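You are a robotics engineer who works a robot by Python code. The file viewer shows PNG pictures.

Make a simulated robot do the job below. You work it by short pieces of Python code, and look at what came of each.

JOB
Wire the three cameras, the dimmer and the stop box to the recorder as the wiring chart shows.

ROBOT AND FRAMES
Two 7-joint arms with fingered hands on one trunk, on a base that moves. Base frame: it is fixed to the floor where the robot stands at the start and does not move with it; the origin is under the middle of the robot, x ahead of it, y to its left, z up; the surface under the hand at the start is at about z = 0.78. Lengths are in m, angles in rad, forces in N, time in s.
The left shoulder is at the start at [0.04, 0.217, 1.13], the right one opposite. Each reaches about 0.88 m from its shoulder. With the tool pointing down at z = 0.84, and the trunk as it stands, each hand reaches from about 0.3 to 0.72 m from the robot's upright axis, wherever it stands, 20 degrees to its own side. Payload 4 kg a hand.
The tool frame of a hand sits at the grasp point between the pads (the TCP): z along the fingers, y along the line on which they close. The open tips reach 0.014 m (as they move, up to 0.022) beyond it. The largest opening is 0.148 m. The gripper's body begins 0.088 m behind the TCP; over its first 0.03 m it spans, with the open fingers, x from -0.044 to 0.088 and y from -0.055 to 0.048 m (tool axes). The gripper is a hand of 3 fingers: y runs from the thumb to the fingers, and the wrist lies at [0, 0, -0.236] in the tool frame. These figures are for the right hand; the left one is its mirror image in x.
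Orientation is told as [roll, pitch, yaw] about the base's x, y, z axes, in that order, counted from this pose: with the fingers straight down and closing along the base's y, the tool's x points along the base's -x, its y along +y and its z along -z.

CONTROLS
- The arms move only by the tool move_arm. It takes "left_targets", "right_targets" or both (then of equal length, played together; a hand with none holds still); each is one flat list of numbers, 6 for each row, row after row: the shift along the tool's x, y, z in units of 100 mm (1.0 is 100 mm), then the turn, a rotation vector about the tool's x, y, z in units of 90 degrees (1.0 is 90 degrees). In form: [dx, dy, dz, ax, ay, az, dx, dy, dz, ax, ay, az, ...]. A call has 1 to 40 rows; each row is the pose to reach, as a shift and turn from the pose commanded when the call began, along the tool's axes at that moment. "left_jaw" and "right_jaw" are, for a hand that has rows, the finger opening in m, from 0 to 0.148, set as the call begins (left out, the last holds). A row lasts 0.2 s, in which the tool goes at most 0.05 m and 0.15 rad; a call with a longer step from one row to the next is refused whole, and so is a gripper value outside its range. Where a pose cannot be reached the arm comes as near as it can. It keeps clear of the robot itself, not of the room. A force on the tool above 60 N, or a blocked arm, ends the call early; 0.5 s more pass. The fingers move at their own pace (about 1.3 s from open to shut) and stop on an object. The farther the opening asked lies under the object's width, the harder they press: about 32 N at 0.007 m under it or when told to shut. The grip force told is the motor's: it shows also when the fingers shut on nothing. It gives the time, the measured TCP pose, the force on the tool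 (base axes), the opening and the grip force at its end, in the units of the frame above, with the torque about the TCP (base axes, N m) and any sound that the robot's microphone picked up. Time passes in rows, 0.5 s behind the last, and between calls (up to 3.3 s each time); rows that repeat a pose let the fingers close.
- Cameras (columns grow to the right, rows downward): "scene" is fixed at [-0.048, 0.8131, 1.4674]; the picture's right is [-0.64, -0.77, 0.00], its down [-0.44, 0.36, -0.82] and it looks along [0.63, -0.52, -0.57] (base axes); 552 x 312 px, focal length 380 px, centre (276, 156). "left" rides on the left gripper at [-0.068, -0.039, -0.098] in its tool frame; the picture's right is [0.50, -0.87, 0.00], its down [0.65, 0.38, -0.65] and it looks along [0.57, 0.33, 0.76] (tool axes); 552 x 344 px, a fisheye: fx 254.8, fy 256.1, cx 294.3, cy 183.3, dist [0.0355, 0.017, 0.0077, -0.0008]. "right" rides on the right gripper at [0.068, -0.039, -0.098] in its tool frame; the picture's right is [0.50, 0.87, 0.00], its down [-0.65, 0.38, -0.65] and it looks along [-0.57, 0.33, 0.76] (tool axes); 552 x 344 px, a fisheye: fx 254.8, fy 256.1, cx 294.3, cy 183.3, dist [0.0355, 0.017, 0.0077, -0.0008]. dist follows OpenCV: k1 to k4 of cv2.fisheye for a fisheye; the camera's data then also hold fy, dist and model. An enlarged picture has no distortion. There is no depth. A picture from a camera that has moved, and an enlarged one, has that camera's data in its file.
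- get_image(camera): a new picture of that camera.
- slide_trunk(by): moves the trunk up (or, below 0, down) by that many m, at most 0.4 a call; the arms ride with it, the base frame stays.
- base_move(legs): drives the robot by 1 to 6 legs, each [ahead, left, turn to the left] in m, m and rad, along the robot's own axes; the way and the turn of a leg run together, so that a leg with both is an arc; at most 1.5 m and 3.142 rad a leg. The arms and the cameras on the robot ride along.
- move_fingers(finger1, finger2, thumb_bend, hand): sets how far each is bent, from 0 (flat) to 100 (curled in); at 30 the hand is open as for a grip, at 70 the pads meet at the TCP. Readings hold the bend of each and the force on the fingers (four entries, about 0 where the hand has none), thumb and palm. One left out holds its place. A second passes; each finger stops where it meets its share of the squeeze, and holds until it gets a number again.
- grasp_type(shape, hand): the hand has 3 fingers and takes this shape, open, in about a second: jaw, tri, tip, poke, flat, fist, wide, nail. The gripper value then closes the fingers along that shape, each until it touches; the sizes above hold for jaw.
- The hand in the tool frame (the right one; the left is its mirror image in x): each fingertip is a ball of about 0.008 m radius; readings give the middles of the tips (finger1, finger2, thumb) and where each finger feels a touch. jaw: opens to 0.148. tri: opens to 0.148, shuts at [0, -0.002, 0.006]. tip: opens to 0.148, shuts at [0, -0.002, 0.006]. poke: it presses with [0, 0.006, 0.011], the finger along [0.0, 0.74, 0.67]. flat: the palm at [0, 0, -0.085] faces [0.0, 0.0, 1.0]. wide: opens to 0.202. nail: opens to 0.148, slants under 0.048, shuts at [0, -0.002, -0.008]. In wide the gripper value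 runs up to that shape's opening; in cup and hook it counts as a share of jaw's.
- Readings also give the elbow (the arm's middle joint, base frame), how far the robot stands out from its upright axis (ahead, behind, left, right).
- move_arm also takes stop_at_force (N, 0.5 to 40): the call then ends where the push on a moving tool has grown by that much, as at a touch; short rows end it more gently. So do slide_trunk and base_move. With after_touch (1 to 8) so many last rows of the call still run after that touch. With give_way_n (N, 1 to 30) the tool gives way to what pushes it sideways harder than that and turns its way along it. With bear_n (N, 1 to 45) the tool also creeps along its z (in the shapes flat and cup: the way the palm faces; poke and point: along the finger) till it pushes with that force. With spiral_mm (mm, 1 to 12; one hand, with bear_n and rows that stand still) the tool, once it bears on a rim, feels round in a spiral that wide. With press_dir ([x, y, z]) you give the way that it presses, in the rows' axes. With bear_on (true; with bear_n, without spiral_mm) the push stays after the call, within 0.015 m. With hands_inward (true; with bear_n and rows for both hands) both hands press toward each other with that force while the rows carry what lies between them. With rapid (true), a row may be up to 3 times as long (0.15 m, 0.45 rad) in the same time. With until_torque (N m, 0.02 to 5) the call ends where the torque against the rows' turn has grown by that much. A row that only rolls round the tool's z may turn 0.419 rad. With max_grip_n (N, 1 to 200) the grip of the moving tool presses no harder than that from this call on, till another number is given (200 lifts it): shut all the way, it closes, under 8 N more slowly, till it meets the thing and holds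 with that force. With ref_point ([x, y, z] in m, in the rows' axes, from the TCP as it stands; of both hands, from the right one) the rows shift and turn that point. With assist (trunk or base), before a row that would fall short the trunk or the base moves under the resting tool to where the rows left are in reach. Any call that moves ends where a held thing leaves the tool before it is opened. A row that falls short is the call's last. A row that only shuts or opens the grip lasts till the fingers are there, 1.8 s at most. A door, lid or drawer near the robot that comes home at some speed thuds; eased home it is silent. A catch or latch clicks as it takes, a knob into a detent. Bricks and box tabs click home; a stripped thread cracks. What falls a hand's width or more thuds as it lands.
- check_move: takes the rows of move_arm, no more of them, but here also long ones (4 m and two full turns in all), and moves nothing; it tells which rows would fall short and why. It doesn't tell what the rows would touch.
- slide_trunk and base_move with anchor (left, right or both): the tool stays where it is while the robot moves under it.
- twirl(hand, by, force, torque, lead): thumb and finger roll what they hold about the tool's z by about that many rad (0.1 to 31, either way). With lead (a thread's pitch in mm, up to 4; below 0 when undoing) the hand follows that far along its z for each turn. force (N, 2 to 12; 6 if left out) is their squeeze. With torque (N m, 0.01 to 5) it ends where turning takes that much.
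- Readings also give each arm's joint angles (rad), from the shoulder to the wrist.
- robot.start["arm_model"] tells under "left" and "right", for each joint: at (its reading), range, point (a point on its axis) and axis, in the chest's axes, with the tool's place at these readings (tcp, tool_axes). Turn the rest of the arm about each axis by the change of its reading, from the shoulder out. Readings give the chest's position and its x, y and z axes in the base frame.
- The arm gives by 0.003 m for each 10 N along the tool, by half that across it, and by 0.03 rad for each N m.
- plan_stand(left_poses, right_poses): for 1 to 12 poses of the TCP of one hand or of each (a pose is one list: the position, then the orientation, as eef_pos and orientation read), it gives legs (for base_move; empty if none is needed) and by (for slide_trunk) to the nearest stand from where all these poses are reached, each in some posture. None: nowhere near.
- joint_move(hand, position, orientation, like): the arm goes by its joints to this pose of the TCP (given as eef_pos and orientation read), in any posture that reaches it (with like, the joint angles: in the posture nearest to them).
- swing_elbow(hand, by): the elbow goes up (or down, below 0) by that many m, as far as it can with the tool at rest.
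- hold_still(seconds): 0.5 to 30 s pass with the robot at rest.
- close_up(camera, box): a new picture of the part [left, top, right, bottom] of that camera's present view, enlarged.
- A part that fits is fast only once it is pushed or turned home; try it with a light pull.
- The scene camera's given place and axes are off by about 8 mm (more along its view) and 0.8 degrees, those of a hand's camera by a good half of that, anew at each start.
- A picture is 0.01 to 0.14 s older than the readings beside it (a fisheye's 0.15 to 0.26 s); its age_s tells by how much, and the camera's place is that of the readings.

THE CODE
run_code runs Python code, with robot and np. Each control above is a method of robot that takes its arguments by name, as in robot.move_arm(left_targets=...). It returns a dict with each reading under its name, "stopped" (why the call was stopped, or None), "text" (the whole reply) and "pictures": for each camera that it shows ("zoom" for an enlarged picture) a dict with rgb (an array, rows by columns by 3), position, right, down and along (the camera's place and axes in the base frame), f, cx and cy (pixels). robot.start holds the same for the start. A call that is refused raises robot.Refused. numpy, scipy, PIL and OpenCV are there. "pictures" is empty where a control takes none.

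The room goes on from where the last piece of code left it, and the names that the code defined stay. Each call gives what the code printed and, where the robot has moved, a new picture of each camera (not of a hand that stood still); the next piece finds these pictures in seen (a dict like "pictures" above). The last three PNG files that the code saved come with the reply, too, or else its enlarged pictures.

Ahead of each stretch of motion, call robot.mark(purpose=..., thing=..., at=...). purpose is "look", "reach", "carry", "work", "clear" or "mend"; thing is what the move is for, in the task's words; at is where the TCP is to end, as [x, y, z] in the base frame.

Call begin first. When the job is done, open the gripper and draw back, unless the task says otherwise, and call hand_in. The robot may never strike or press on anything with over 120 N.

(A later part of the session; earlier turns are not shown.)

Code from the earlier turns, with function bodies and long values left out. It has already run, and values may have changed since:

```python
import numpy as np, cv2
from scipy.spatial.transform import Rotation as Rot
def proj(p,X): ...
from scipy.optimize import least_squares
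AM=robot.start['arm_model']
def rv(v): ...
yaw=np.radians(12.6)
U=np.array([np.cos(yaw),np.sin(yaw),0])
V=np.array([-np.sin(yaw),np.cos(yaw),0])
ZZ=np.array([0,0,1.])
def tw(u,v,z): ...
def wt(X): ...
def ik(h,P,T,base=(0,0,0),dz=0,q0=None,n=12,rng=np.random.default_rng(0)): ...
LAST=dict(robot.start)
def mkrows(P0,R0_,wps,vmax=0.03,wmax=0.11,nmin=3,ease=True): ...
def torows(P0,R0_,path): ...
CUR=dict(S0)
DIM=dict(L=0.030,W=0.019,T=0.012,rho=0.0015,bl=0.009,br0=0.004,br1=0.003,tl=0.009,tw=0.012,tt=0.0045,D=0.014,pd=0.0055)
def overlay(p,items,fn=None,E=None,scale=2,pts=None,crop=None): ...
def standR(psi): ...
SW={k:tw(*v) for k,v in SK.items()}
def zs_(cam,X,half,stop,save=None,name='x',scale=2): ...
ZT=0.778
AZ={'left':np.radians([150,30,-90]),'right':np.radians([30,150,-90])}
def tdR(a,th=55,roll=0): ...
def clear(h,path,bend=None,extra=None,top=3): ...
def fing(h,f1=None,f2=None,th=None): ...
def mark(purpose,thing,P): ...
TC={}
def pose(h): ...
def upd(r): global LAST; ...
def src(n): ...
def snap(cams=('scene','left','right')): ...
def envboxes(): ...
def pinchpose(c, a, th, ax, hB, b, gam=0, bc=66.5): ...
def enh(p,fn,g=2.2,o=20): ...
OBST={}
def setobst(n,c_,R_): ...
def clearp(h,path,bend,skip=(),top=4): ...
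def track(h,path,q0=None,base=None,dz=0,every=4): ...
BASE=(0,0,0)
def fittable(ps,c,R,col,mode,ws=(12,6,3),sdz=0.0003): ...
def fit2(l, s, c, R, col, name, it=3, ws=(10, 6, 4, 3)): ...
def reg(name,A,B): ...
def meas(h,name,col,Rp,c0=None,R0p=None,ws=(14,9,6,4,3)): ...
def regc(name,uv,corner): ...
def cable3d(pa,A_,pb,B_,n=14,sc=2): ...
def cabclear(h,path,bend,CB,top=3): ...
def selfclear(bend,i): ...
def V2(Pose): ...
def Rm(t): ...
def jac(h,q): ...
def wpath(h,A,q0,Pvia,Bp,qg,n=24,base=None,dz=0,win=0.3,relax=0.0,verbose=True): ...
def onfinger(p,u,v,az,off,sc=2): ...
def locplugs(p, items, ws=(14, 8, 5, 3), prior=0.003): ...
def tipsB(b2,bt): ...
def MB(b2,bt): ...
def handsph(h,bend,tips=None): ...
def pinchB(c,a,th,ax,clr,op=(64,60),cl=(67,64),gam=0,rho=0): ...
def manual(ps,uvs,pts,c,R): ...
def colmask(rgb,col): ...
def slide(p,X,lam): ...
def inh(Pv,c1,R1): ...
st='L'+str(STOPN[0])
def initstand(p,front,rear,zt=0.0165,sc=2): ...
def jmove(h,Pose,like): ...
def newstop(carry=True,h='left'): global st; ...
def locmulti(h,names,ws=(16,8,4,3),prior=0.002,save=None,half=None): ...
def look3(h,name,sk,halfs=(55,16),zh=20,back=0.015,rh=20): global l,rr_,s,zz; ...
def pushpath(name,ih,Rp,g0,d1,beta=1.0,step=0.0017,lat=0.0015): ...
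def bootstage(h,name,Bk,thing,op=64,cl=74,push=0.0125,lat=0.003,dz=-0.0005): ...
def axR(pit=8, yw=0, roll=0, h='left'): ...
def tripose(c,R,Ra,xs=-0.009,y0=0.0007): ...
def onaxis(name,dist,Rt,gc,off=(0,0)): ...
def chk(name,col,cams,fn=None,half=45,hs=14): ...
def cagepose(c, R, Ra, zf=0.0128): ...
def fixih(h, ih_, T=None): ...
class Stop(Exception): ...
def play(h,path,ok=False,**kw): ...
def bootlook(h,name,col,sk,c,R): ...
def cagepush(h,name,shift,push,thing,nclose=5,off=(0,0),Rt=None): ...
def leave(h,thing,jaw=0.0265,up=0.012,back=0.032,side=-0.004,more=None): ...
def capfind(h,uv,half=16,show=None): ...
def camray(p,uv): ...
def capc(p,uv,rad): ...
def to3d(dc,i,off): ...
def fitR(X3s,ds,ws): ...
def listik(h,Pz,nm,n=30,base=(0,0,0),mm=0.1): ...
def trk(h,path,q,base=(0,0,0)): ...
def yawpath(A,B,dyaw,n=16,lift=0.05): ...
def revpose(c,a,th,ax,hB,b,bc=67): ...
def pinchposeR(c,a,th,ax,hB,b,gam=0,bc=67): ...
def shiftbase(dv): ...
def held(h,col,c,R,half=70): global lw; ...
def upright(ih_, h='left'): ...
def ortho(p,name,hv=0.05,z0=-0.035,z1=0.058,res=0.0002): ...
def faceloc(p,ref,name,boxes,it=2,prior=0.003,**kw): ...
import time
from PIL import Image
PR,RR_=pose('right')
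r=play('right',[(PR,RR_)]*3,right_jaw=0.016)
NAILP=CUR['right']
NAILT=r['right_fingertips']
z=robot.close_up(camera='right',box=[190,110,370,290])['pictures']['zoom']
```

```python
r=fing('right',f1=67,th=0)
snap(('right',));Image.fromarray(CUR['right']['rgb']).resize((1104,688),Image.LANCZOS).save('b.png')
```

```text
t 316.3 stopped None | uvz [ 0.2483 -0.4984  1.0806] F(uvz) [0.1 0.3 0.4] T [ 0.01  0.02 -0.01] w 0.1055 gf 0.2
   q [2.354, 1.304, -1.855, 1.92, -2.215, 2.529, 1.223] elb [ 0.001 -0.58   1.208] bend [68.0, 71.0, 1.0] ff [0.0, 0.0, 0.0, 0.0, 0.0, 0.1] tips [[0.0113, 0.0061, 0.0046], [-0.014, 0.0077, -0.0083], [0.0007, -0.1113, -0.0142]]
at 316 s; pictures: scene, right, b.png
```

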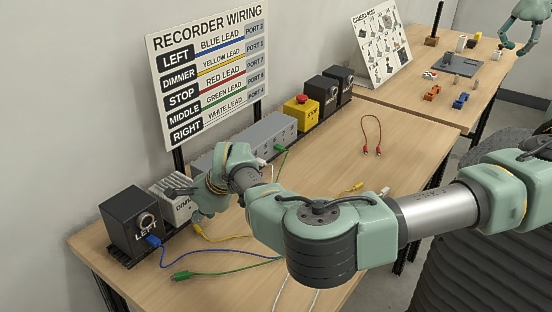

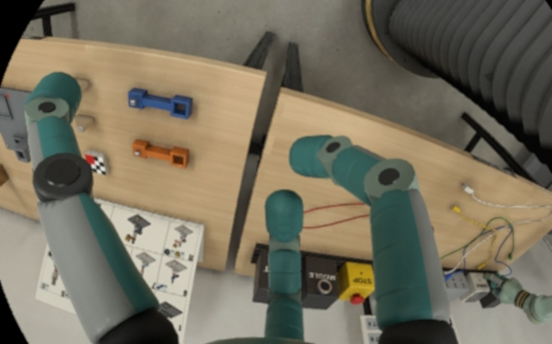

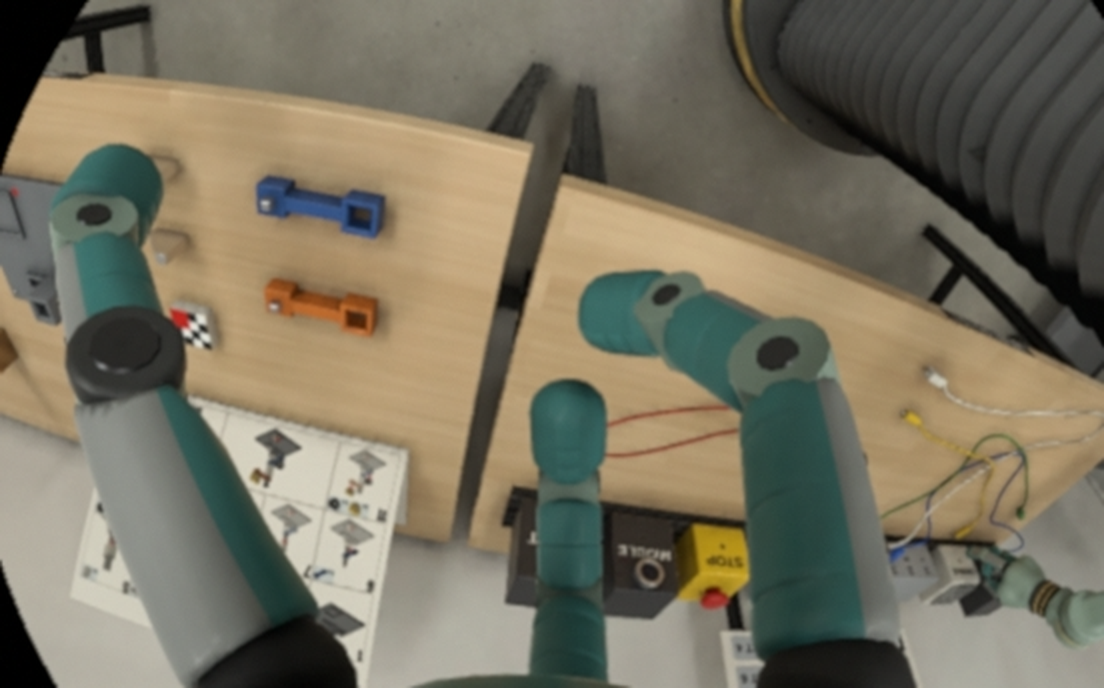

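```python
h='left'
snap()
c0,R0y=OBST['y1']
l=zs_('left',c0,55,st,name='l');s=zs_('scene',c0,16,'S',name='s')
t0=time.time()
cy,Ry,Es=fittable([l,s],c0,standR(yaw+np.radians(-14)),'y','round',ws=(20,12,6,3))
print(time.time()-t0)
overlay(enh(l,None,1.5,5),[(cy,Ry,'y')],'a',Es[0]);overlay(enh(s,None,1.5,5),[(cy,Ry,'y')],'b',Es[1])
cy1,Ry1,_=fittable([l],cy,Ry,'y','round',ws=(6,3));cy2,Ry2,_=fittable([s],cy,Ry,'y','round',ws=(6,3))
lf2=zs_('left',SW['DIM']+ZZ*0.012,75,st,name='lf2')
overlay(enh(lf2,None,1.3,5),[],'c',pts=[SW['DIM']+0.00325*np.array([V*np.cos(t)+ZZ*np.sin(t) for t in np.linspace(0,2*np.pi,24)])])
```

```text
table fit uvz [0.6919 0.3954 0.7853] yaw -13.8 dz 0.1 n [140, 163] med 0.29
0.6736745834350586
  table fit uvz [0.6919 0.3953 0.7852] yaw -13.7 dz 0.0 n [141] med 0.39
  table fit uvz [0.6926 0.3952 0.7852] yaw -13.2 dz 0.0 n [162] med 0.18
at 316 s; pictures: a.png, b.png, c.png
```

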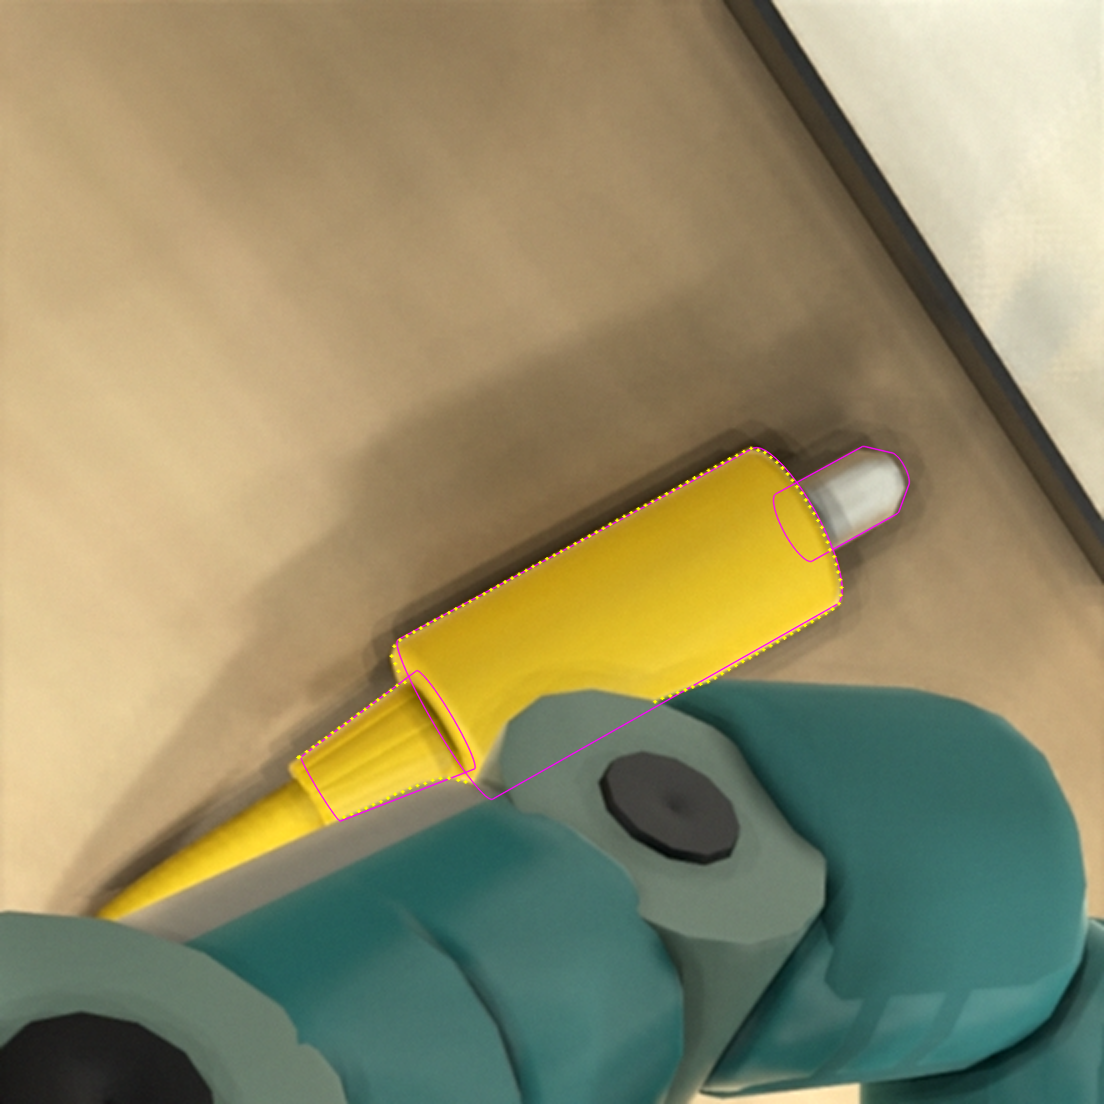

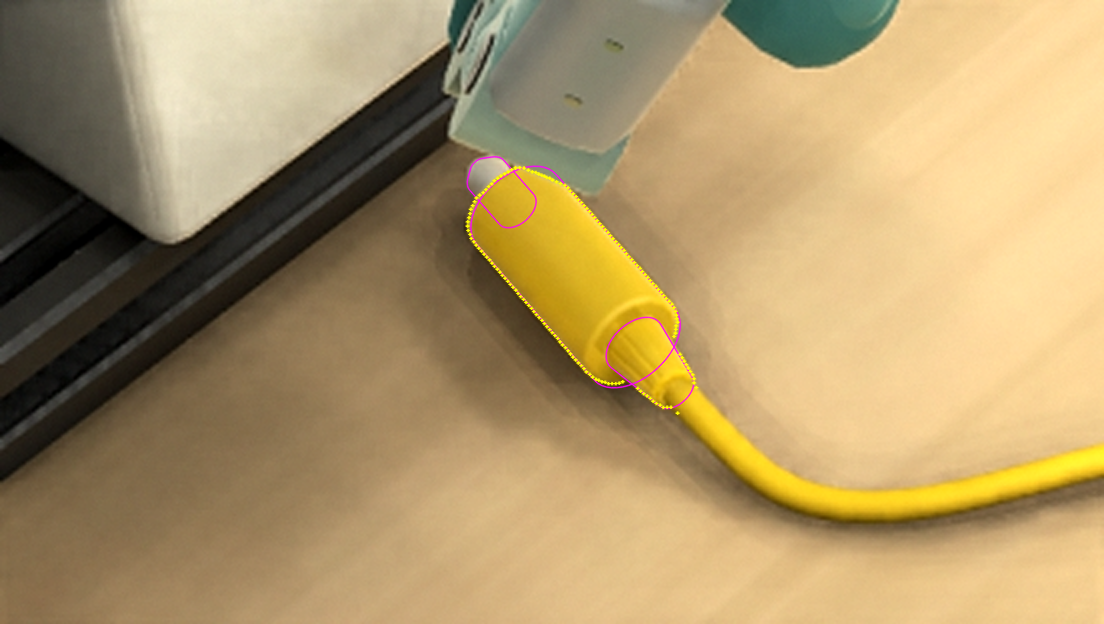

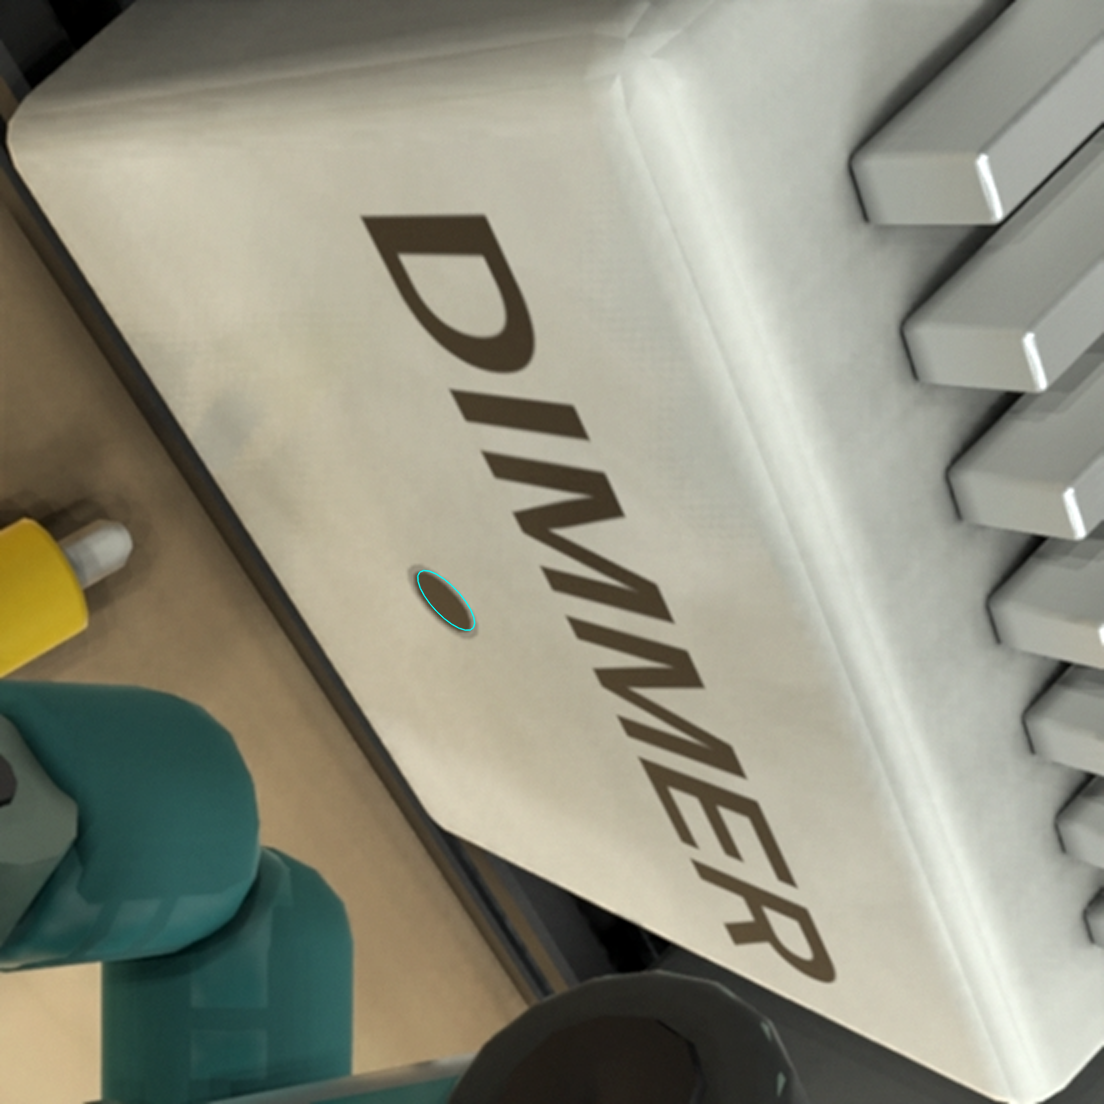

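```python
setobst('y1',cy,Ry);a=Ry[:,0]
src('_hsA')
for th in (30,36):
    Pk=pinchpose(cy,a,th,-0.006,0.0085,64,gam=0,bc=65.5)
    P0,R0_=pose('left');path=mkrows(P0,R0_,[(Pk[0]+ZZ*0.02-U*0.002,Pk[1]),Pk],vmax=0.015)
    print(th,wt(Pk[0]),len(path));clearp('left',path,[64,64,100],skip=('y1',));clear('left',path,[64,64,100],top=5)
    track('left',path)
    S=handsph('left',[64,64,100])
    print(sorted([(round(((Pk[0]+Pk[1]@s_[1])[2]-s_[2]-ZT)*1000,1),s_[0]) for s_ in S])[:6])
z=zs_('scene',P0+R0_@TC['left'][0],45,'S',save='a',name='tmp')
```

```text
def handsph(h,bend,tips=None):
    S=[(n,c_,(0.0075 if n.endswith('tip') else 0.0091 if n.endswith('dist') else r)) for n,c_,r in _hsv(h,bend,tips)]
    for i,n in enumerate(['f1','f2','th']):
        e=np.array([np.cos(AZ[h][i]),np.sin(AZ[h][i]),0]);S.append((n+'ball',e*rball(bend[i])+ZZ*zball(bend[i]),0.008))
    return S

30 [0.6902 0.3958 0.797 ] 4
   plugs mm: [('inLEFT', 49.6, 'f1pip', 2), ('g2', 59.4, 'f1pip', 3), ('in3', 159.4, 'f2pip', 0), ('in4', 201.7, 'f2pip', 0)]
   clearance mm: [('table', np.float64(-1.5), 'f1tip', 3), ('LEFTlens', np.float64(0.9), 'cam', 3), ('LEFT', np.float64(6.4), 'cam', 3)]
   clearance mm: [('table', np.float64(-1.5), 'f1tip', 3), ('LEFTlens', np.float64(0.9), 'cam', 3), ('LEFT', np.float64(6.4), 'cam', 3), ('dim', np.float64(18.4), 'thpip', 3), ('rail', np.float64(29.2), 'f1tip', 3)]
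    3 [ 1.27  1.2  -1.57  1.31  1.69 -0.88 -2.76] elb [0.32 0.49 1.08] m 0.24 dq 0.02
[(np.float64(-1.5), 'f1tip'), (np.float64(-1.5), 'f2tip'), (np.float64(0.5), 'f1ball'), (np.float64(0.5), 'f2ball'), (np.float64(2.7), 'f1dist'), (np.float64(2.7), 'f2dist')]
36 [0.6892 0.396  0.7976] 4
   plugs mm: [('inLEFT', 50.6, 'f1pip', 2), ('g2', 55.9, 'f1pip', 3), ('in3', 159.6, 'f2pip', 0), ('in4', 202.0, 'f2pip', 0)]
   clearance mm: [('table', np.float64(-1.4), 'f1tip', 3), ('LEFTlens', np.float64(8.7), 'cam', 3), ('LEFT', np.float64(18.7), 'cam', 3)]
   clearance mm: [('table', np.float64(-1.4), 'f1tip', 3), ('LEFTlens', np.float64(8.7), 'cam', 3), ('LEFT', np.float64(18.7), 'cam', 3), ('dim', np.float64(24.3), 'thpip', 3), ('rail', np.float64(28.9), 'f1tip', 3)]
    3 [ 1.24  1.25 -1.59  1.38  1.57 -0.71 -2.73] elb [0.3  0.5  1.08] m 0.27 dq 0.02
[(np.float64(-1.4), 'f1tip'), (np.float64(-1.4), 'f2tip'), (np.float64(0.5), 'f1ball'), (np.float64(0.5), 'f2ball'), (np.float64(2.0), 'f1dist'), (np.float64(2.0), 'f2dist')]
at 316 s; pictures: a.png
```

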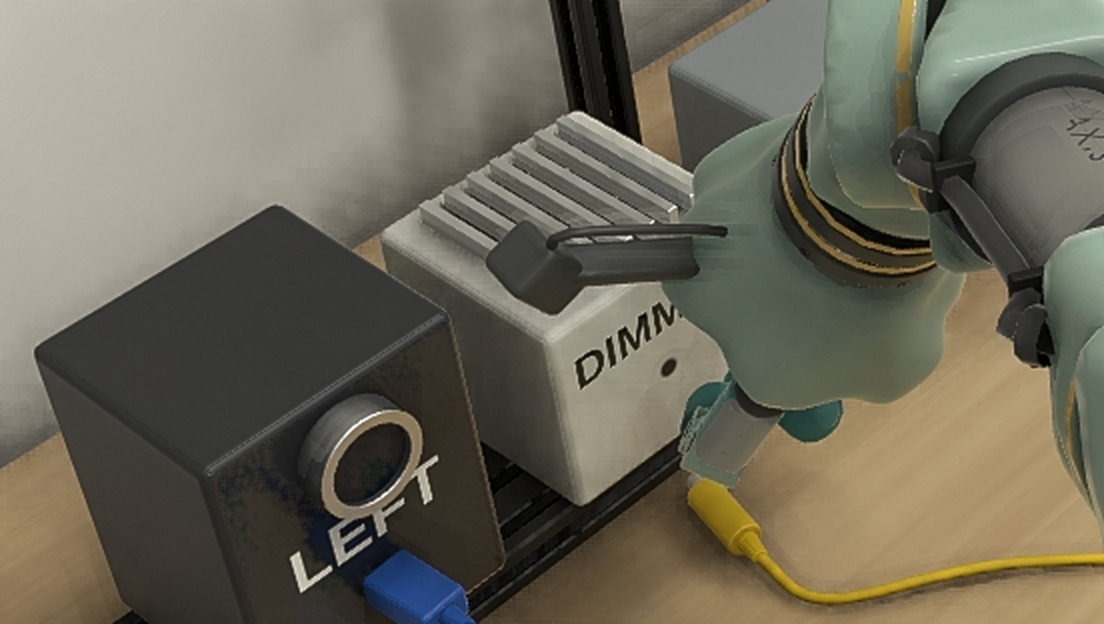

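```python
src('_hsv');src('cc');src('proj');print(AZ)
def toolcam(p,hh):
    # camera of picture p in the tool frame of that hand
    t,Rc=TC[hh];q=dict(p);C0=np.stack([NAILP['right'],NAILP['down'],NAILP['along']],1);Cp=np.stack([p['right'],p['down'],p['along']],1)
    Cn=Rc@C0.T@Cp;q['position']=t;q['right'],q['down'],q['along']=Cn.T;return q
qn=toolcam(NAILP,'right')
print('tips',proj(qn,np.array(NAILT))*2+0.5)
def jloc(q,px,i,w):
    e=np.array([np.cos(AZ['right'][i]),np.sin(AZ['right'][i]),0]);n=np.cross(ZZ,e);n=n*np.sign(n@TC['right'][0])
    r_=least_squares(lambda x_:proj(q,e*x_[0]+ZZ*x_[1]+n*w)[0]-(np.array(px)-0.5)/2,[0.04,-0.02],x_scale=1e-3);return (r_.x*1000).round(1)
for w in(0.008,0.009,0.010):
    print('w',w)
    print(' nail thumb DIP',jloc(qn,(428,291),2,w),'PIP',jloc(qn,(277,330),2,w),' f1 DIP',jloc(qn,(706,289),0,w),'PIP',jloc(qn,(848,336),0,w))
    print(' std68 f1 DIP',jloc(qn,(667,294),0,w),'PIP',jloc(qn,(777,353),0,w))
    print(' open thumb DIP',jloc(qn,(243,215),2,w),'PIP',jloc(qn,(211,329),2,w),' f1 DIP',jloc(qn,(891,214),0,w),'PIP',jloc(qn,(922,334),0,w))
    print(' thumb0 DIP',jloc(qn,(94,214),2,w),'PIP',jloc(qn,(126,344),2,w))
```

```text
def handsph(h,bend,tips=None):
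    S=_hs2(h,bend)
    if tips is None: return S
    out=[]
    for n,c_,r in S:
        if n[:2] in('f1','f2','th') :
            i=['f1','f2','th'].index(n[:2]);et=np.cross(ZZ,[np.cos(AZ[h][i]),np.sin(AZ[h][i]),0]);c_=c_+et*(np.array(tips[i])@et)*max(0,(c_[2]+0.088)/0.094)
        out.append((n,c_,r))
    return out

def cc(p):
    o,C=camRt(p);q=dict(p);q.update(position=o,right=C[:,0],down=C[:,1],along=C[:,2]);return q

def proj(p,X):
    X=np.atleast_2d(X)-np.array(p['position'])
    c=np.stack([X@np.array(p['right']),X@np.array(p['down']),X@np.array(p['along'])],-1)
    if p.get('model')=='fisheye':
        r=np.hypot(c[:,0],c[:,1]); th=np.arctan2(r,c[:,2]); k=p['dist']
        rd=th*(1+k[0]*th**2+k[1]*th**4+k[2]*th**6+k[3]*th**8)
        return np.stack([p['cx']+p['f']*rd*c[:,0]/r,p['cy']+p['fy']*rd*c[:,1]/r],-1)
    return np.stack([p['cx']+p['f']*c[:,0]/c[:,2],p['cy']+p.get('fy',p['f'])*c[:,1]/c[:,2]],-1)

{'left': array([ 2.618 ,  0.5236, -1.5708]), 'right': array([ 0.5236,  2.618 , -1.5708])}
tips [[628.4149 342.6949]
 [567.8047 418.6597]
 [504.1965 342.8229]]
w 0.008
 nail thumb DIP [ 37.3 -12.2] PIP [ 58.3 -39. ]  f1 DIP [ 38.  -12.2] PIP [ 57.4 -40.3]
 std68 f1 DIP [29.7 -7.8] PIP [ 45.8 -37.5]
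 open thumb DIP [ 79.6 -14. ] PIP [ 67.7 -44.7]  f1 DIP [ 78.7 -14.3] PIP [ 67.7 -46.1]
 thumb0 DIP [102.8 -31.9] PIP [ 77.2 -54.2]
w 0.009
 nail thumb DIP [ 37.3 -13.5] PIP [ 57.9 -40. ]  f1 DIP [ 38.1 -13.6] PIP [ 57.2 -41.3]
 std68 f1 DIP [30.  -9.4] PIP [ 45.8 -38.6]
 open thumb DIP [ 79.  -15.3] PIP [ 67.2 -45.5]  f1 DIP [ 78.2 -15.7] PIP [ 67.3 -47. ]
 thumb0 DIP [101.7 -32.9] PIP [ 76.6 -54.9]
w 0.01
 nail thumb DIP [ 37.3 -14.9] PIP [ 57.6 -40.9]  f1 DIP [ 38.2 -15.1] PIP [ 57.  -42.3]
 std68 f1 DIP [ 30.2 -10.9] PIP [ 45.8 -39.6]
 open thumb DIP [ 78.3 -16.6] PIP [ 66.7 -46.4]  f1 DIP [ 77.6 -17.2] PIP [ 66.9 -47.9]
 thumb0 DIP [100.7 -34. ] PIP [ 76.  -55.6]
at 316 s; pictures: none, as the robot has not moved
```

```python
snap()
c0=tw(0.46,0.012,ZT+0.0065)
s=zs_('scene',c0,16,'S',name='s')
c2,R2,Es=fittable([s],c0,standR(yaw+np.radians(-110)),'y','round',ws=(60,40,20,12,6,3))
overlay(enh(s,None,1.3,5),[(c2,R2,'y')],'a',Es[0])
z=zs_('scene',c0,70,'S',save='b',name='tmp')
zr=zs_('right',tw(0.52,0.12,ZT),70,None,save='c',name='tmp2')
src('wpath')
```

```text
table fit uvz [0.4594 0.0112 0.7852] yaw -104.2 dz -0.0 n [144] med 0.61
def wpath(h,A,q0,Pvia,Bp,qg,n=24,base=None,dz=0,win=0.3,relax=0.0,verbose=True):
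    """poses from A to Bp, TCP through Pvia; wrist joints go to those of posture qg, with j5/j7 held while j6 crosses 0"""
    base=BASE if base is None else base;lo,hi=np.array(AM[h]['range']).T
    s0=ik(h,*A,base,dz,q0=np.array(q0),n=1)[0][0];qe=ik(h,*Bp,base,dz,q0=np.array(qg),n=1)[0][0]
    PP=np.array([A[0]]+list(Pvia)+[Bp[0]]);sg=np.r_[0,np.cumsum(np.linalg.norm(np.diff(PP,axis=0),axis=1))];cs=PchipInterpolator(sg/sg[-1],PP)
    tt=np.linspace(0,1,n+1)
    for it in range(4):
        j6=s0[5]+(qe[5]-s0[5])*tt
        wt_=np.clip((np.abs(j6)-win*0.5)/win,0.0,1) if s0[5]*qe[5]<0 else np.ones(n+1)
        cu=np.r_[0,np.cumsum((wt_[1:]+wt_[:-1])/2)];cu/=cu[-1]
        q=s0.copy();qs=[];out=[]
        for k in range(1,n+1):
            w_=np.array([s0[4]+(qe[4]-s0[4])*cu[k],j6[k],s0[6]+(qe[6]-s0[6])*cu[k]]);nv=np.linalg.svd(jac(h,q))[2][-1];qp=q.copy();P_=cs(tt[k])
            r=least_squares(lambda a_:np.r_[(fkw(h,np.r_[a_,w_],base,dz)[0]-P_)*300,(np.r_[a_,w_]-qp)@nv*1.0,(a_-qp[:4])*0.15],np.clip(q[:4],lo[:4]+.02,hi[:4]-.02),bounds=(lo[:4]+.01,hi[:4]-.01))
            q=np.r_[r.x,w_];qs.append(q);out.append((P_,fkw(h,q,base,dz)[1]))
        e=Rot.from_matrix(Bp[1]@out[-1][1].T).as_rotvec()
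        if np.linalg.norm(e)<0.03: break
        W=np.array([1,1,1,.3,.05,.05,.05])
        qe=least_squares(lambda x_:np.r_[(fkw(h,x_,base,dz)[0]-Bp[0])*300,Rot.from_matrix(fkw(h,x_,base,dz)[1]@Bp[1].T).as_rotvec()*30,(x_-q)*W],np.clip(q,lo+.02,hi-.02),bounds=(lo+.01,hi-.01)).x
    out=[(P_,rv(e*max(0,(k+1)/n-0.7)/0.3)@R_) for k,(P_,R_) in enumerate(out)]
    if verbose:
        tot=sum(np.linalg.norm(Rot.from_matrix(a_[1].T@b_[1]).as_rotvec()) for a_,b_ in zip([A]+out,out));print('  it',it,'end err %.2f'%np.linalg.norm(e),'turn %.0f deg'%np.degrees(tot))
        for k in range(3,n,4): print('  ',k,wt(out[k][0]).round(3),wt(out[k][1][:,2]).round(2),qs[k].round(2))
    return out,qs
at 316 s; pictures: a.png, b.png, c.png
```

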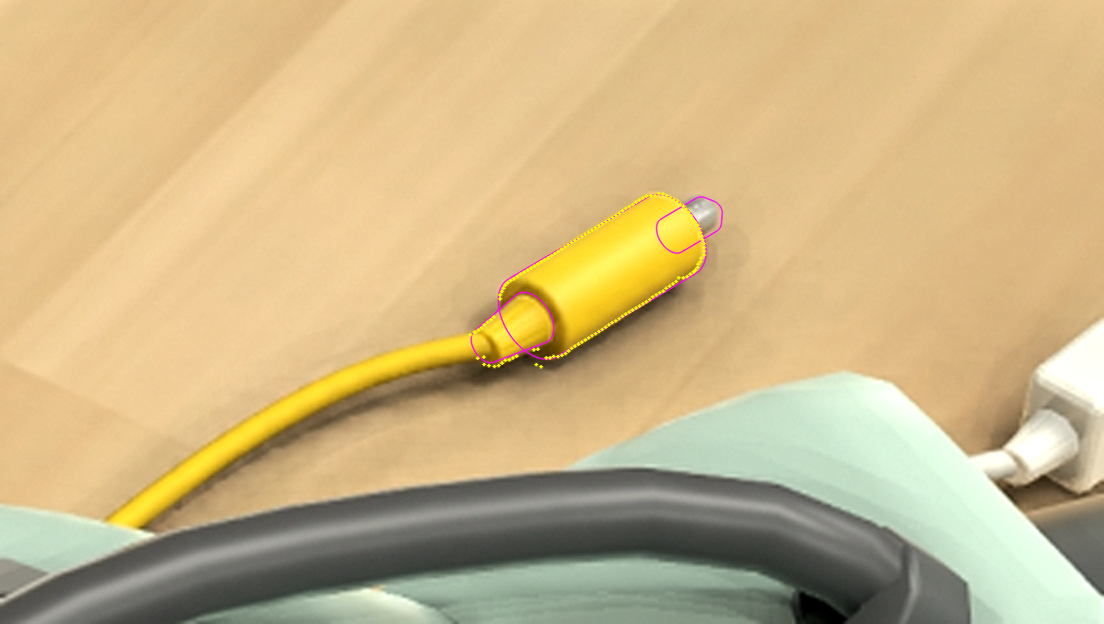

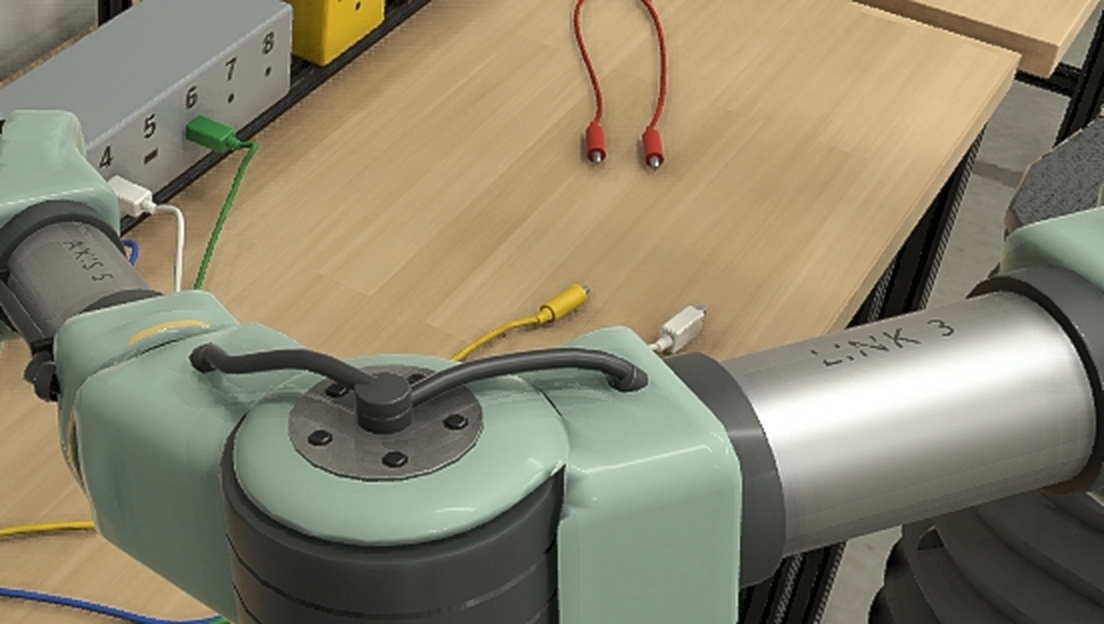

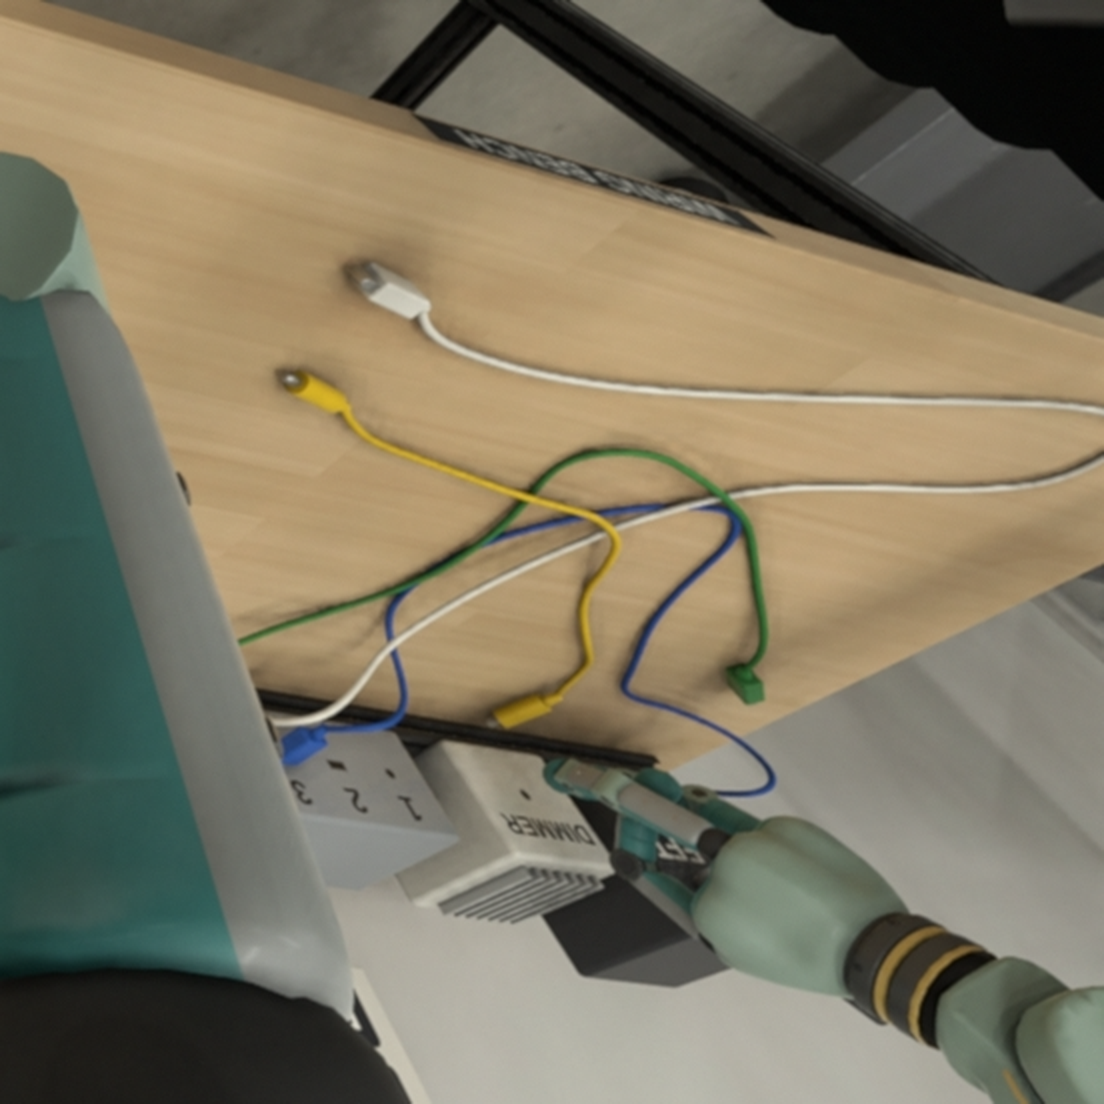

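```python
setobst('y2',c2,R2);a2=R2[:,0]
def nailchain(r):
    t=np.array([r,-0.008]);d=t+[0.0212,-0.005];b=np.array([0.04,-0.088]);L1,L2=0.050,0.0335
    D=np.linalg.norm(d-b);x_=(L1**2-L2**2+D**2)/(2*D);e=(d-b)/D;p_=b+e*x_+np.array([e[1],-e[0]])*np.sqrt(max(0,L1**2-x_**2));return t,d,p_,b
print([ (x_*1000).round(1) for x_ in nailchain(0.0165)])
_hs_std=handsph if handsph.__name__=='handsph' and 'nail' not in handsph.__code__.co_consts else _hs_std
def handsph2(h,bend,tips=None):
    if bend[0]!='nail': return _hs_std(h,bend,tips)
    S=[s_ for s_ in _hs_std(h,[60,60,60]) if s_[0][:2] not in('f1','f2','th') or s_[0].endswith('base')]
    for i,nm in enumerate(['f1','f2','th']):
        t,d,p_,b=nailchain(bend[1+i]);er=np.array([np.cos(AZ[h][i]),np.sin(AZ[h][i]),0]);f=lambda x_:er*x_[0]+ZZ*x_[1];to=np.array([0,0.0032])
        S+=[(nm+'ball',f(t),0.008),(nm+'tip',f(t+to),0.0075),(nm+'dist',f((t+to+d)/2),0.0091),(nm+'dip',f(d),0.0095),(nm+'mid',f((d+p_)/2),0.009),(nm+'pip',f(p_),0.012),(nm+'prox',f((p_+b)/2),0.011)]
    return S
handsph=handsph2
def nailpose(c,a,th,ax,hh=0,r=0.0166):
    R=tdR(a,th);m=np.array([0,r/2,-0.0048]);P=np.array([c[0],c[1],0])+np.array([a[0],a[1],0])*ax-R@m;P[2]=ZT+0.0075+hh-(R@m)[2];return P,R
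NB=lambda r,rt=None:['nail',r,r,r if rt is None else rt]
for th in(24,28,32):
    Pk=nailpose(c2,a2,th,-0.008);S=handsph('left',NB(0.0166))
    print(th,wt(Pk[0]),sorted([(round(float((Pk[0]+Pk[1]@s_[1])[2]-s_[2]-ZT)*1000,1),s_[0]) for s_ in S if s_[0][:2]!='f2'])[:7])
Pk=nailpose(c2,a2,28,-0.008);clearp('left',[Pk],NB(0.019),skip=('y2',))
listik('left',Pk,'pick y2')
Rin=tdR(U,55);Pin=(SW[1]-U*0.037-Rin@np.array([0,0.0083,-0.0048]),Rin);listik('left',Pin,'port 1')
clearp('left',[(Pin[0]+U*0.010,Pin[1])],NB(0.0166,0.008),skip=('y2',))
print(LAST['left_joint angles'],AM['left']['range'])
```

```text
[array([16.5, -8. ]), array([ 37.7, -13. ]), array([ 56.4, -40.8]), array([ 40., -88.])]
24 [0.459  0.0097 0.7849] [(-0.0, 'f1dist'), (0.0, 'f1tip'), (1.2, 'f1dip'), (2.4, 'f1ball'), (10.1, 'thtip'), (12.5, 'f1mid'), (12.6, 'thball')]
28 [0.459  0.0096 0.7855] [(-0.5, 'f1dist'), (0.0, 'f1tip'), (0.3, 'f1dip'), (2.3, 'f1ball'), (10.8, 'f1mid'), (11.7, 'thtip'), (14.0, 'thball')]
32 [0.459  0.0096 0.7862] [(-0.9, 'f1dist'), (-0.7, 'f1dip'), (0.0, 'f1tip'), (2.2, 'f1ball'), (9.1, 'f1mid'), (13.2, 'thtip'), (15.4, 'thball')]
   plugs mm: [('w2', 33.0, 'f2dip', 0), ('r1', 130.3, 'thdip', 0), ('r2', 137.4, 'thdip', 0), ('in6', 143.5, 'cam', 0)]
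   clearance mm: [('table', np.float64(-1.0), 'f1dist', 0), ('rec', np.float64(166.0), 'cam', 0), ('rail', np.float64(193.4), 'cam', 0)]
pick y2 15
    [ 1.45  0.78 -1.87  1.9   1.88 -0.94  2.83] [0.41 0.37 1.09] 0.17
    [ 1.81  0.6  -2.44  1.9   2.1  -0.46  2.53] [0.43 0.32 1.18] 0.13
    [ 1.03  0.78 -1.27  1.9  -2.09  1.4  -0.97] [0.38 0.38 1.  ] 0.61
    [ 1.32  0.8  -1.68  1.9  -1.87  1.08 -0.85] [0.4  0.38 1.06] 0.61
    [ 1.67  0.7  -2.2   1.9  -1.54  0.67 -0.78] [0.43 0.35 1.14] 0.37
port 1 13
    [ 0.36  0.38  0.15  1.84  0.67 -1.53 -2.54] [0.26 0.31 0.83] 0.47
    [ 0.39  0.78 -0.29  1.84  0.7  -1.36 -2.08] [0.27 0.42 0.89] 0.68
    [ 0.63  1.03 -0.8   1.84  0.66 -1.21 -1.73] [0.3  0.46 0.98] 0.68
    [ 0.88  1.11 -1.17  1.84  0.63 -1.14 -1.54] [0.31 0.47 1.02] 0.68
    [ 1.15  1.14 -1.54  1.84  0.59 -1.08 -1.38] [0.33 0.47 1.06] 0.68
    [ 1.59  1.08 -2.15  1.84  0.5  -1.   -1.09] [0.35 0.46 1.12] 0.42
    [ 1.66 -0.23  2.24  1.84  2.46  1.27 -2.4 ] [0.43 0.06 1.14] 0.18
   plugs mm: [('in3', 32.7, 'f2pip', 0), ('in4', 71.4, 'f2pip', 0), ('y1', 76.9, 'f1pip', 0), ('in6', 154.6, 'f2pip', 0)]
   clearance mm: [('rec', np.float64(2.8), 'thdip', 0), ('rail', np.float64(38.6), 'f1tip', 0), ('table', np.float64(42.4), 'f1dip', 0)]
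[1.389, 1.26, -1.585, 1.527, 1.473, -1.033, -2.236] [[-1.15192, 2.96706], [-0.40143, 2.56563], [-2.56563, 2.56563], [0.03491, 2.51327], [-2.86234, 2.86234], [-2.86234, 2.86234], [-3.00197, 3.00197]]
at 316 s; pictures: none, as the robot has not moved
```

```python
def nailins(name,th,roll,dist=0.037):
    R=rv(U*np.radians(roll))@tdR(U,th);return SW[name]-U*dist-R@np.array([0,0.0083,-0.0048]),R
for roll in(-60,-30,0,30,60):
    Pz=nailins(1,55,roll);sols=[s_ for s_ in ik('left',*Pz,BASE,n=40) if s_[0][5]>0 and s_[2]>0.03 and s_[0][2]<0.5]
    print('roll',roll,[(s_[0].round(2).tolist(),round(s_[1][2],2)) for s_ in sorted(sols,key=lambda s_:-s_[2])[:2]])
Ph=(Pk[0]+ZZ*0.07,Pk[1])
P0,R0_=pose('left');q0=LAST['left_joint angles']
for qg in([1.32,0.8,-1.68,1.9,-1.87,1.08,-0.85],[1.67,0.7,-2.2,1.9,-1.54,0.67,-0.78]):
    out,qs=wpath('left',(P0,R0_),q0,[tw(0.62,0.36,0.89),tw(0.52,0.18,0.90)],Ph,qg,n=24)
```

```text
roll -60 [([0.49, 1.17, -0.85, 1.55, 0.28, 0.02, -1.09], np.float64(1.0)), ([0.47, 1.16, -0.82, 1.55, -0.4, 0.02, -0.43], np.float64(0.99))]
roll -30 [([0.28, 0.9, -0.22, 1.74, -2.65, 0.87, 0.64], np.float64(0.91)), ([0.31, 0.95, -0.3, 1.74, -2.65, 0.82, 0.73], np.float64(0.93))]
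roll 0 []
roll 30 [([0.37, 0.23, 0.07, 1.83, 2.43, 1.52, -0.6], np.float64(0.81)), ([0.37, 0.24, 0.06, 1.83, 2.43, 1.53, -0.58], np.float64(0.81))]
roll 60 [([0.53, 0.62, -0.69, 1.72, 2.12, 1.8, -0.33], np.float64(0.88)), ([0.37, 0.33, -0.24, 1.72, 2.04, 1.51, -0.56], np.float64(0.82))]
  it 3 end err 0.27 turn 149 deg
   3 [0.623 0.362 0.889] [ 0.79 -0.1  -0.6 ] [ 1.26  1.51 -1.59  2.    0.76 -0.76 -1.88]
   7 [0.58  0.306 0.896] [ 0.83 -0.33 -0.44] [ 1.16  1.59 -1.65  2.14  0.05 -0.5  -1.52]
   11 [0.541 0.23  0.899] [ 0.71 -0.6  -0.38] [ 1.15  1.56 -1.69  2.18 -0.44 -0.24 -1.27]
   15 [0.51  0.155 0.899] [ 0.49 -0.79 -0.38] [ 1.17  1.47 -1.68  2.16 -0.48  0.02 -1.25]
   19 [0.482 0.083 0.883] [ 0.17 -0.87 -0.46] [ 1.26  1.29 -1.76  2.07 -0.56  0.28 -1.21]
   23 [0.459 0.01  0.856] [-0.12 -0.46 -0.88] [ 1.8   0.83 -2.24  1.97 -1.13  0.54 -0.93]
  it 3 end err 0.14 turn 151 deg
   3 [0.623 0.362 0.889] [ 0.79 -0.11 -0.6 ] [ 1.26  1.52 -1.59  2.    0.75 -0.75 -1.87]
   7 [0.58  0.306 0.896] [ 0.83 -0.34 -0.44] [ 1.16  1.59 -1.65  2.14  0.04 -0.48 -1.52]
   11 [0.541 0.23  0.899] [ 0.7  -0.6  -0.38] [ 1.16  1.57 -1.69  2.17 -0.42 -0.21 -1.29]
   15 [0.51  0.155 0.899] [ 0.47 -0.79 -0.38] [ 1.17  1.46 -1.67  2.15 -0.44  0.05 -1.28]
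   19 [0.482 0.083 0.883] [ 0.16 -0.88 -0.44] [ 1.31  1.28 -1.8   2.05 -0.58  0.32 -1.21]
   23 [0.459 0.01  0.856] [-0.12 -0.46 -0.88] [ 1.87  0.76 -2.29  1.97 -1.21  0.59 -0.89]
at 316 s; pictures: none, as the robot has not moved
```

```python
for dz in(0,0.07,0.14,0.2):
    sols=[s_ for s_ in ik('left',*Pk,BASE,dz,n=60) if s_[0][5]<0 and s_[0][6]<0 and s_[2]>0.02 and s_[0][2]<0.5]
    seen_=[];o=[]
    for q,e,m in sorted(sols,key=lambda s_:s_[1][2]):
        if any(np.abs(q-k).max()<0.3 for k in seen_): continue
        seen_.append(q);o.append((q.round(2).tolist(),round(float(e[2]),2),round(float(m),2)))
    print('dz',dz,*o,sep='\n    ')
listik('left',(SW[1]-U*0.045,axR(7,0)),'cage 1',n=50)
listik('left',(SW['DIM']-U*0.045,axR(7,0)),'cage DIM',n=50)
listik('left',Pk,'pick',n=80,mm=0.02)
```

```text
dz
    0
dz
    0.07
dz
    0.14
dz
    0.2
cage 1 32
    [ 0.13  0.12  0.36  1.82  0.45 -0.65  1.54] [0.18 0.24 0.78] 0.53
    [ 0.09  0.27  0.21  1.82  0.23 -0.6   1.9 ] [0.17 0.29 0.78] 0.67
    [ 0.3  -0.15  0.71  1.82  0.79 -0.85  0.97] [0.21 0.14 0.79] 0.25
    [ 0.26  0.92 -0.64  1.82 -0.36 -0.95 -2.86] [0.24 0.46 0.91] 0.14
    [ 0.74  1.09 -1.38  1.82 -0.29 -1.23 -2.38] [0.3  0.47 0.99] 0.62
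    [ 1.36 -0.26  2.25  1.82  0.93 -1.8  -0.06] [0.41 0.05 1.04] 0.15
    [ 1.19  1.06 -2.    1.82 -0.18 -1.42 -2.07] [0.34 0.46 1.04] 0.56
    [ 0.13  0.76 -0.34  1.82  2.41  0.79 -0.48] [0.21 0.42 0.86] 0.45
    [ 0.4   1.01 -0.88  1.82  2.23  1.05 -0.1 ] [0.26 0.47 0.94] 0.63
    [ 0.7   1.08 -1.33  1.82  2.18  1.21  0.06] [0.29 0.47 0.99] 0.69
    [ 1.16  1.07 -1.95  1.82  2.15  1.41  0.25] [0.34 0.46 1.04] 0.61
    [ 1.39  0.99 -2.31  1.82  2.15  1.53  0.36] [0.36 0.44 1.07] 0.25
cage DIM 39
    [ 0.17  0.23  0.63  1.68  0.98 -0.74  1.11] [0.19 0.28 0.79] 0.63
    [ 0.04  0.43  0.39  1.68  0.73 -0.5   1.51] [0.17 0.35 0.81] 0.84
    [ 0.44 -0.02  1.05  1.68  1.1  -1.15  0.77] [0.26 0.18 0.81] 0.38
    [-0.02  0.64  0.18  1.68  0.24 -0.38  2.16] [0.16 0.41 0.84] 0.84
    [ 0.13  1.14 -0.57  1.68 -0.6  -0.7  -2.55] [0.21 0.51 0.97] 0.45
    [ 1.27  0.    2.14  1.68  0.89 -1.91  0.11] [0.43 0.15 1.01] 0.4
    [ 0.58  1.27 -1.24  1.68 -0.57 -0.93 -2.2 ] [0.25 0.51 1.02] 0.8
    [ 1.44  1.19 -2.39  1.68 -0.42 -1.25 -1.77] [0.31 0.49 1.09] 0.17
    [ 0.11  0.3   0.54  1.68 -2.56  0.64 -2.24] [0.18 0.31 0.79] 0.3
    [ 0.02  0.49  0.34  1.68 -2.75  0.46 -1.73] [0.17 0.37 0.81] 0.11
    [-0.04  0.87 -0.1   1.68  2.55  0.45 -0.31] [0.18 0.47 0.89] 0.31
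    [ 0.07  1.09 -0.46  1.68  2.23  0.65  0.16] [0.2  0.5  0.95] 0.64
    [ 0.37  1.23 -0.95  1.68  2.11  0.84  0.39] [0.24 0.51 1.  ] 0.76
    [ 1.2   1.25 -2.05  1.68  2.04  1.14  0.61] [0.29 0.5  1.07] 0.51
pick 27
    [ 1.09  0.79 -1.35  1.9   1.85 -1.34  2.95] [0.39 0.38 1.01] 0.05
    [ 1.45  0.79 -1.86  1.9   1.88 -0.94  2.83] [0.41 0.37 1.09] 0.17
    [ 1.7   0.69 -2.24  1.9   1.96 -0.63  2.69] [0.43 0.34 1.15] 0.32
    [ 0.63  0.55 -0.62  1.9  -2.61  2.06 -1.38] [0.33 0.33 0.89] 0.25
    [ 0.85  0.72 -1.    1.9  -2.26  1.63 -1.09] [0.37 0.37 0.95] 0.6
    [ 1.21  0.81 -1.52  1.9  -1.95  1.2  -0.89] [0.4  0.38 1.04] 0.61
    [ 1.51  0.77 -1.95  1.9  -1.72  0.88 -0.79] [0.42 0.36 1.1 ] 0.61
    [ 1.81  0.6  -2.44  1.9  -1.28  0.46 -0.84] [0.43 0.32 1.18] 0.13
at 316 s; pictures: none, as the robot has not moved
```

```python
Ph=(Pk[0]+ZZ*0.075-a2*0.02,tdR(a2,36))
qg=[1.7,0.85,-2.2,2.0,-0.9,0.45,-1.0]
for k in range(2):
    out,qs=wpath('left',(P0,R0_),q0,[tw(0.62,0.36,0.885),tw(0.52,0.19,0.895)],Ph,qg,n=20,verbose=(k==1));qg=qs[-1]
steps=[(np.linalg.norm(b_[0]-a_[0]),np.linalg.norm(Rot.from_matrix(a_[1].T@b_[1]).as_rotvec())) for a_,b_ in zip([(P0,R0_)]+out,out)]
print(np.array(steps).round(3).T)
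path=mkrows(P0,R0_,out[1::2],vmax=0.04,wmax=0.135)
print(len(path));clearp('left',path,[72,71,100]);track('left',path,every=3)
print(robot.check_move(left_targets=torows(P0,R0_,path))['text'])
clearp('left',[Ph],[30,30,30])
```

```text
it 0 end err 0.01 turn 146 deg
   3 [0.615 0.355 0.886] [ 0.8  -0.15 -0.58] [ 1.23  1.53 -1.6   2.02  0.65 -0.68 -1.88]
   7 [0.564 0.283 0.893] [ 0.78 -0.45 -0.43] [ 1.15  1.6  -1.67  2.14 -0.11 -0.34 -1.56]
   11 [0.523 0.197 0.895] [ 0.56 -0.72 -0.4 ] [ 1.16  1.53 -1.68  2.14 -0.25  0.   -1.5 ]
   15 [0.49  0.114 0.885] [ 0.24 -0.89 -0.38] [ 1.27  1.35 -1.77  2.03 -0.41  0.34 -1.43]
   19 [0.464 0.029 0.861] [-0.14 -0.57 -0.81] [ 1.83  0.84 -2.23  1.95 -1.17  0.69 -1.11]
[[0.025 0.025 0.022 0.019 0.02  0.021 0.023 0.024 0.024 0.025 0.024 0.023 0.022 0.022 0.022 0.023 0.023 0.023 0.023 0.023]
 [0.131 0.121 0.109 0.097 0.096 0.099 0.1   0.095 0.09  0.092 0.097 0.097 0.097 0.096 0.093 0.107 0.148 0.202 0.256 0.326]]
22
   plugs mm: [('y1', 41.8, 'f2tip', 0), ('y2', 51.4, 'f2tip', 21), ('w2', 77.4, 'f2dist', 21), ('inLEFT', 80.8, 'f1pip', 0)]
   clearance mm: [('dim', np.float64(32.9), 'f1ball', 0), ('rail', np.float64(53.9), 'f2tip', 0), ('LEFTlens', np.float64(55.3), 'cam', 0)]
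    2 [ 1.32  1.41 -1.58  1.82  1.1  -0.87 -2.08] elb [0.25 0.53 1.11] m 0.70 dq 0.18
    5 [ 1.2   1.58 -1.64  2.09  0.32 -0.54 -1.75] elb [0.2  0.55 1.12] m 0.42 dq 0.28
    8 [ 1.19  1.58 -1.71  2.15 -0.23 -0.18 -1.51] elb [0.2  0.55 1.12] m 0.36 dq 0.13
    11 [ 1.15  1.46 -1.65  2.1  -0.27  0.17 -1.49] elb [0.23 0.54 1.1 ] m 0.42 dq 0.12
    14 [ 1.4   1.26 -1.87  2.   -0.61  0.45 -1.35] elb [0.3 0.5 1.1] m 0.52 dq 0.14
    17 [ 1.66  1.05 -2.09  1.96 -0.94  0.59 -1.21] elb [0.36 0.45 1.13] m 0.48 dq 0.09
    20 [ 1.83  0.85 -2.23  1.95 -1.14  0.67 -1.12] elb [0.4  0.4  1.18] m 0.34 dq 0.05
    21 [ 1.84  0.83 -2.25  1.95 -1.17  0.68 -1.11] elb [0.4  0.39 1.18] m 0.32 dq 0.02
every row is in reach
left fingertips at the last pose, as now bent (base frame): [[0.45, 0.136, 0.858], [0.438, 0.136, 0.857], [0.446, 0.182, 0.877]]
   plugs mm: [('w2', 62.6, 'f2tip', 0), ('y2', 74.2, 'f1ball', 0), ('in6', 128.4, 'f1dip', 0), ('in4', 148.9, 'f1pip', 0)]
   clearance mm: [('table', np.float64(43.2), 'f1tip', 0), ('rec', np.float64(168.2), 'f1dip', 0), ('rail', np.float64(177.9), 'f1dist', 0)]
at 316 s; pictures: scene
```

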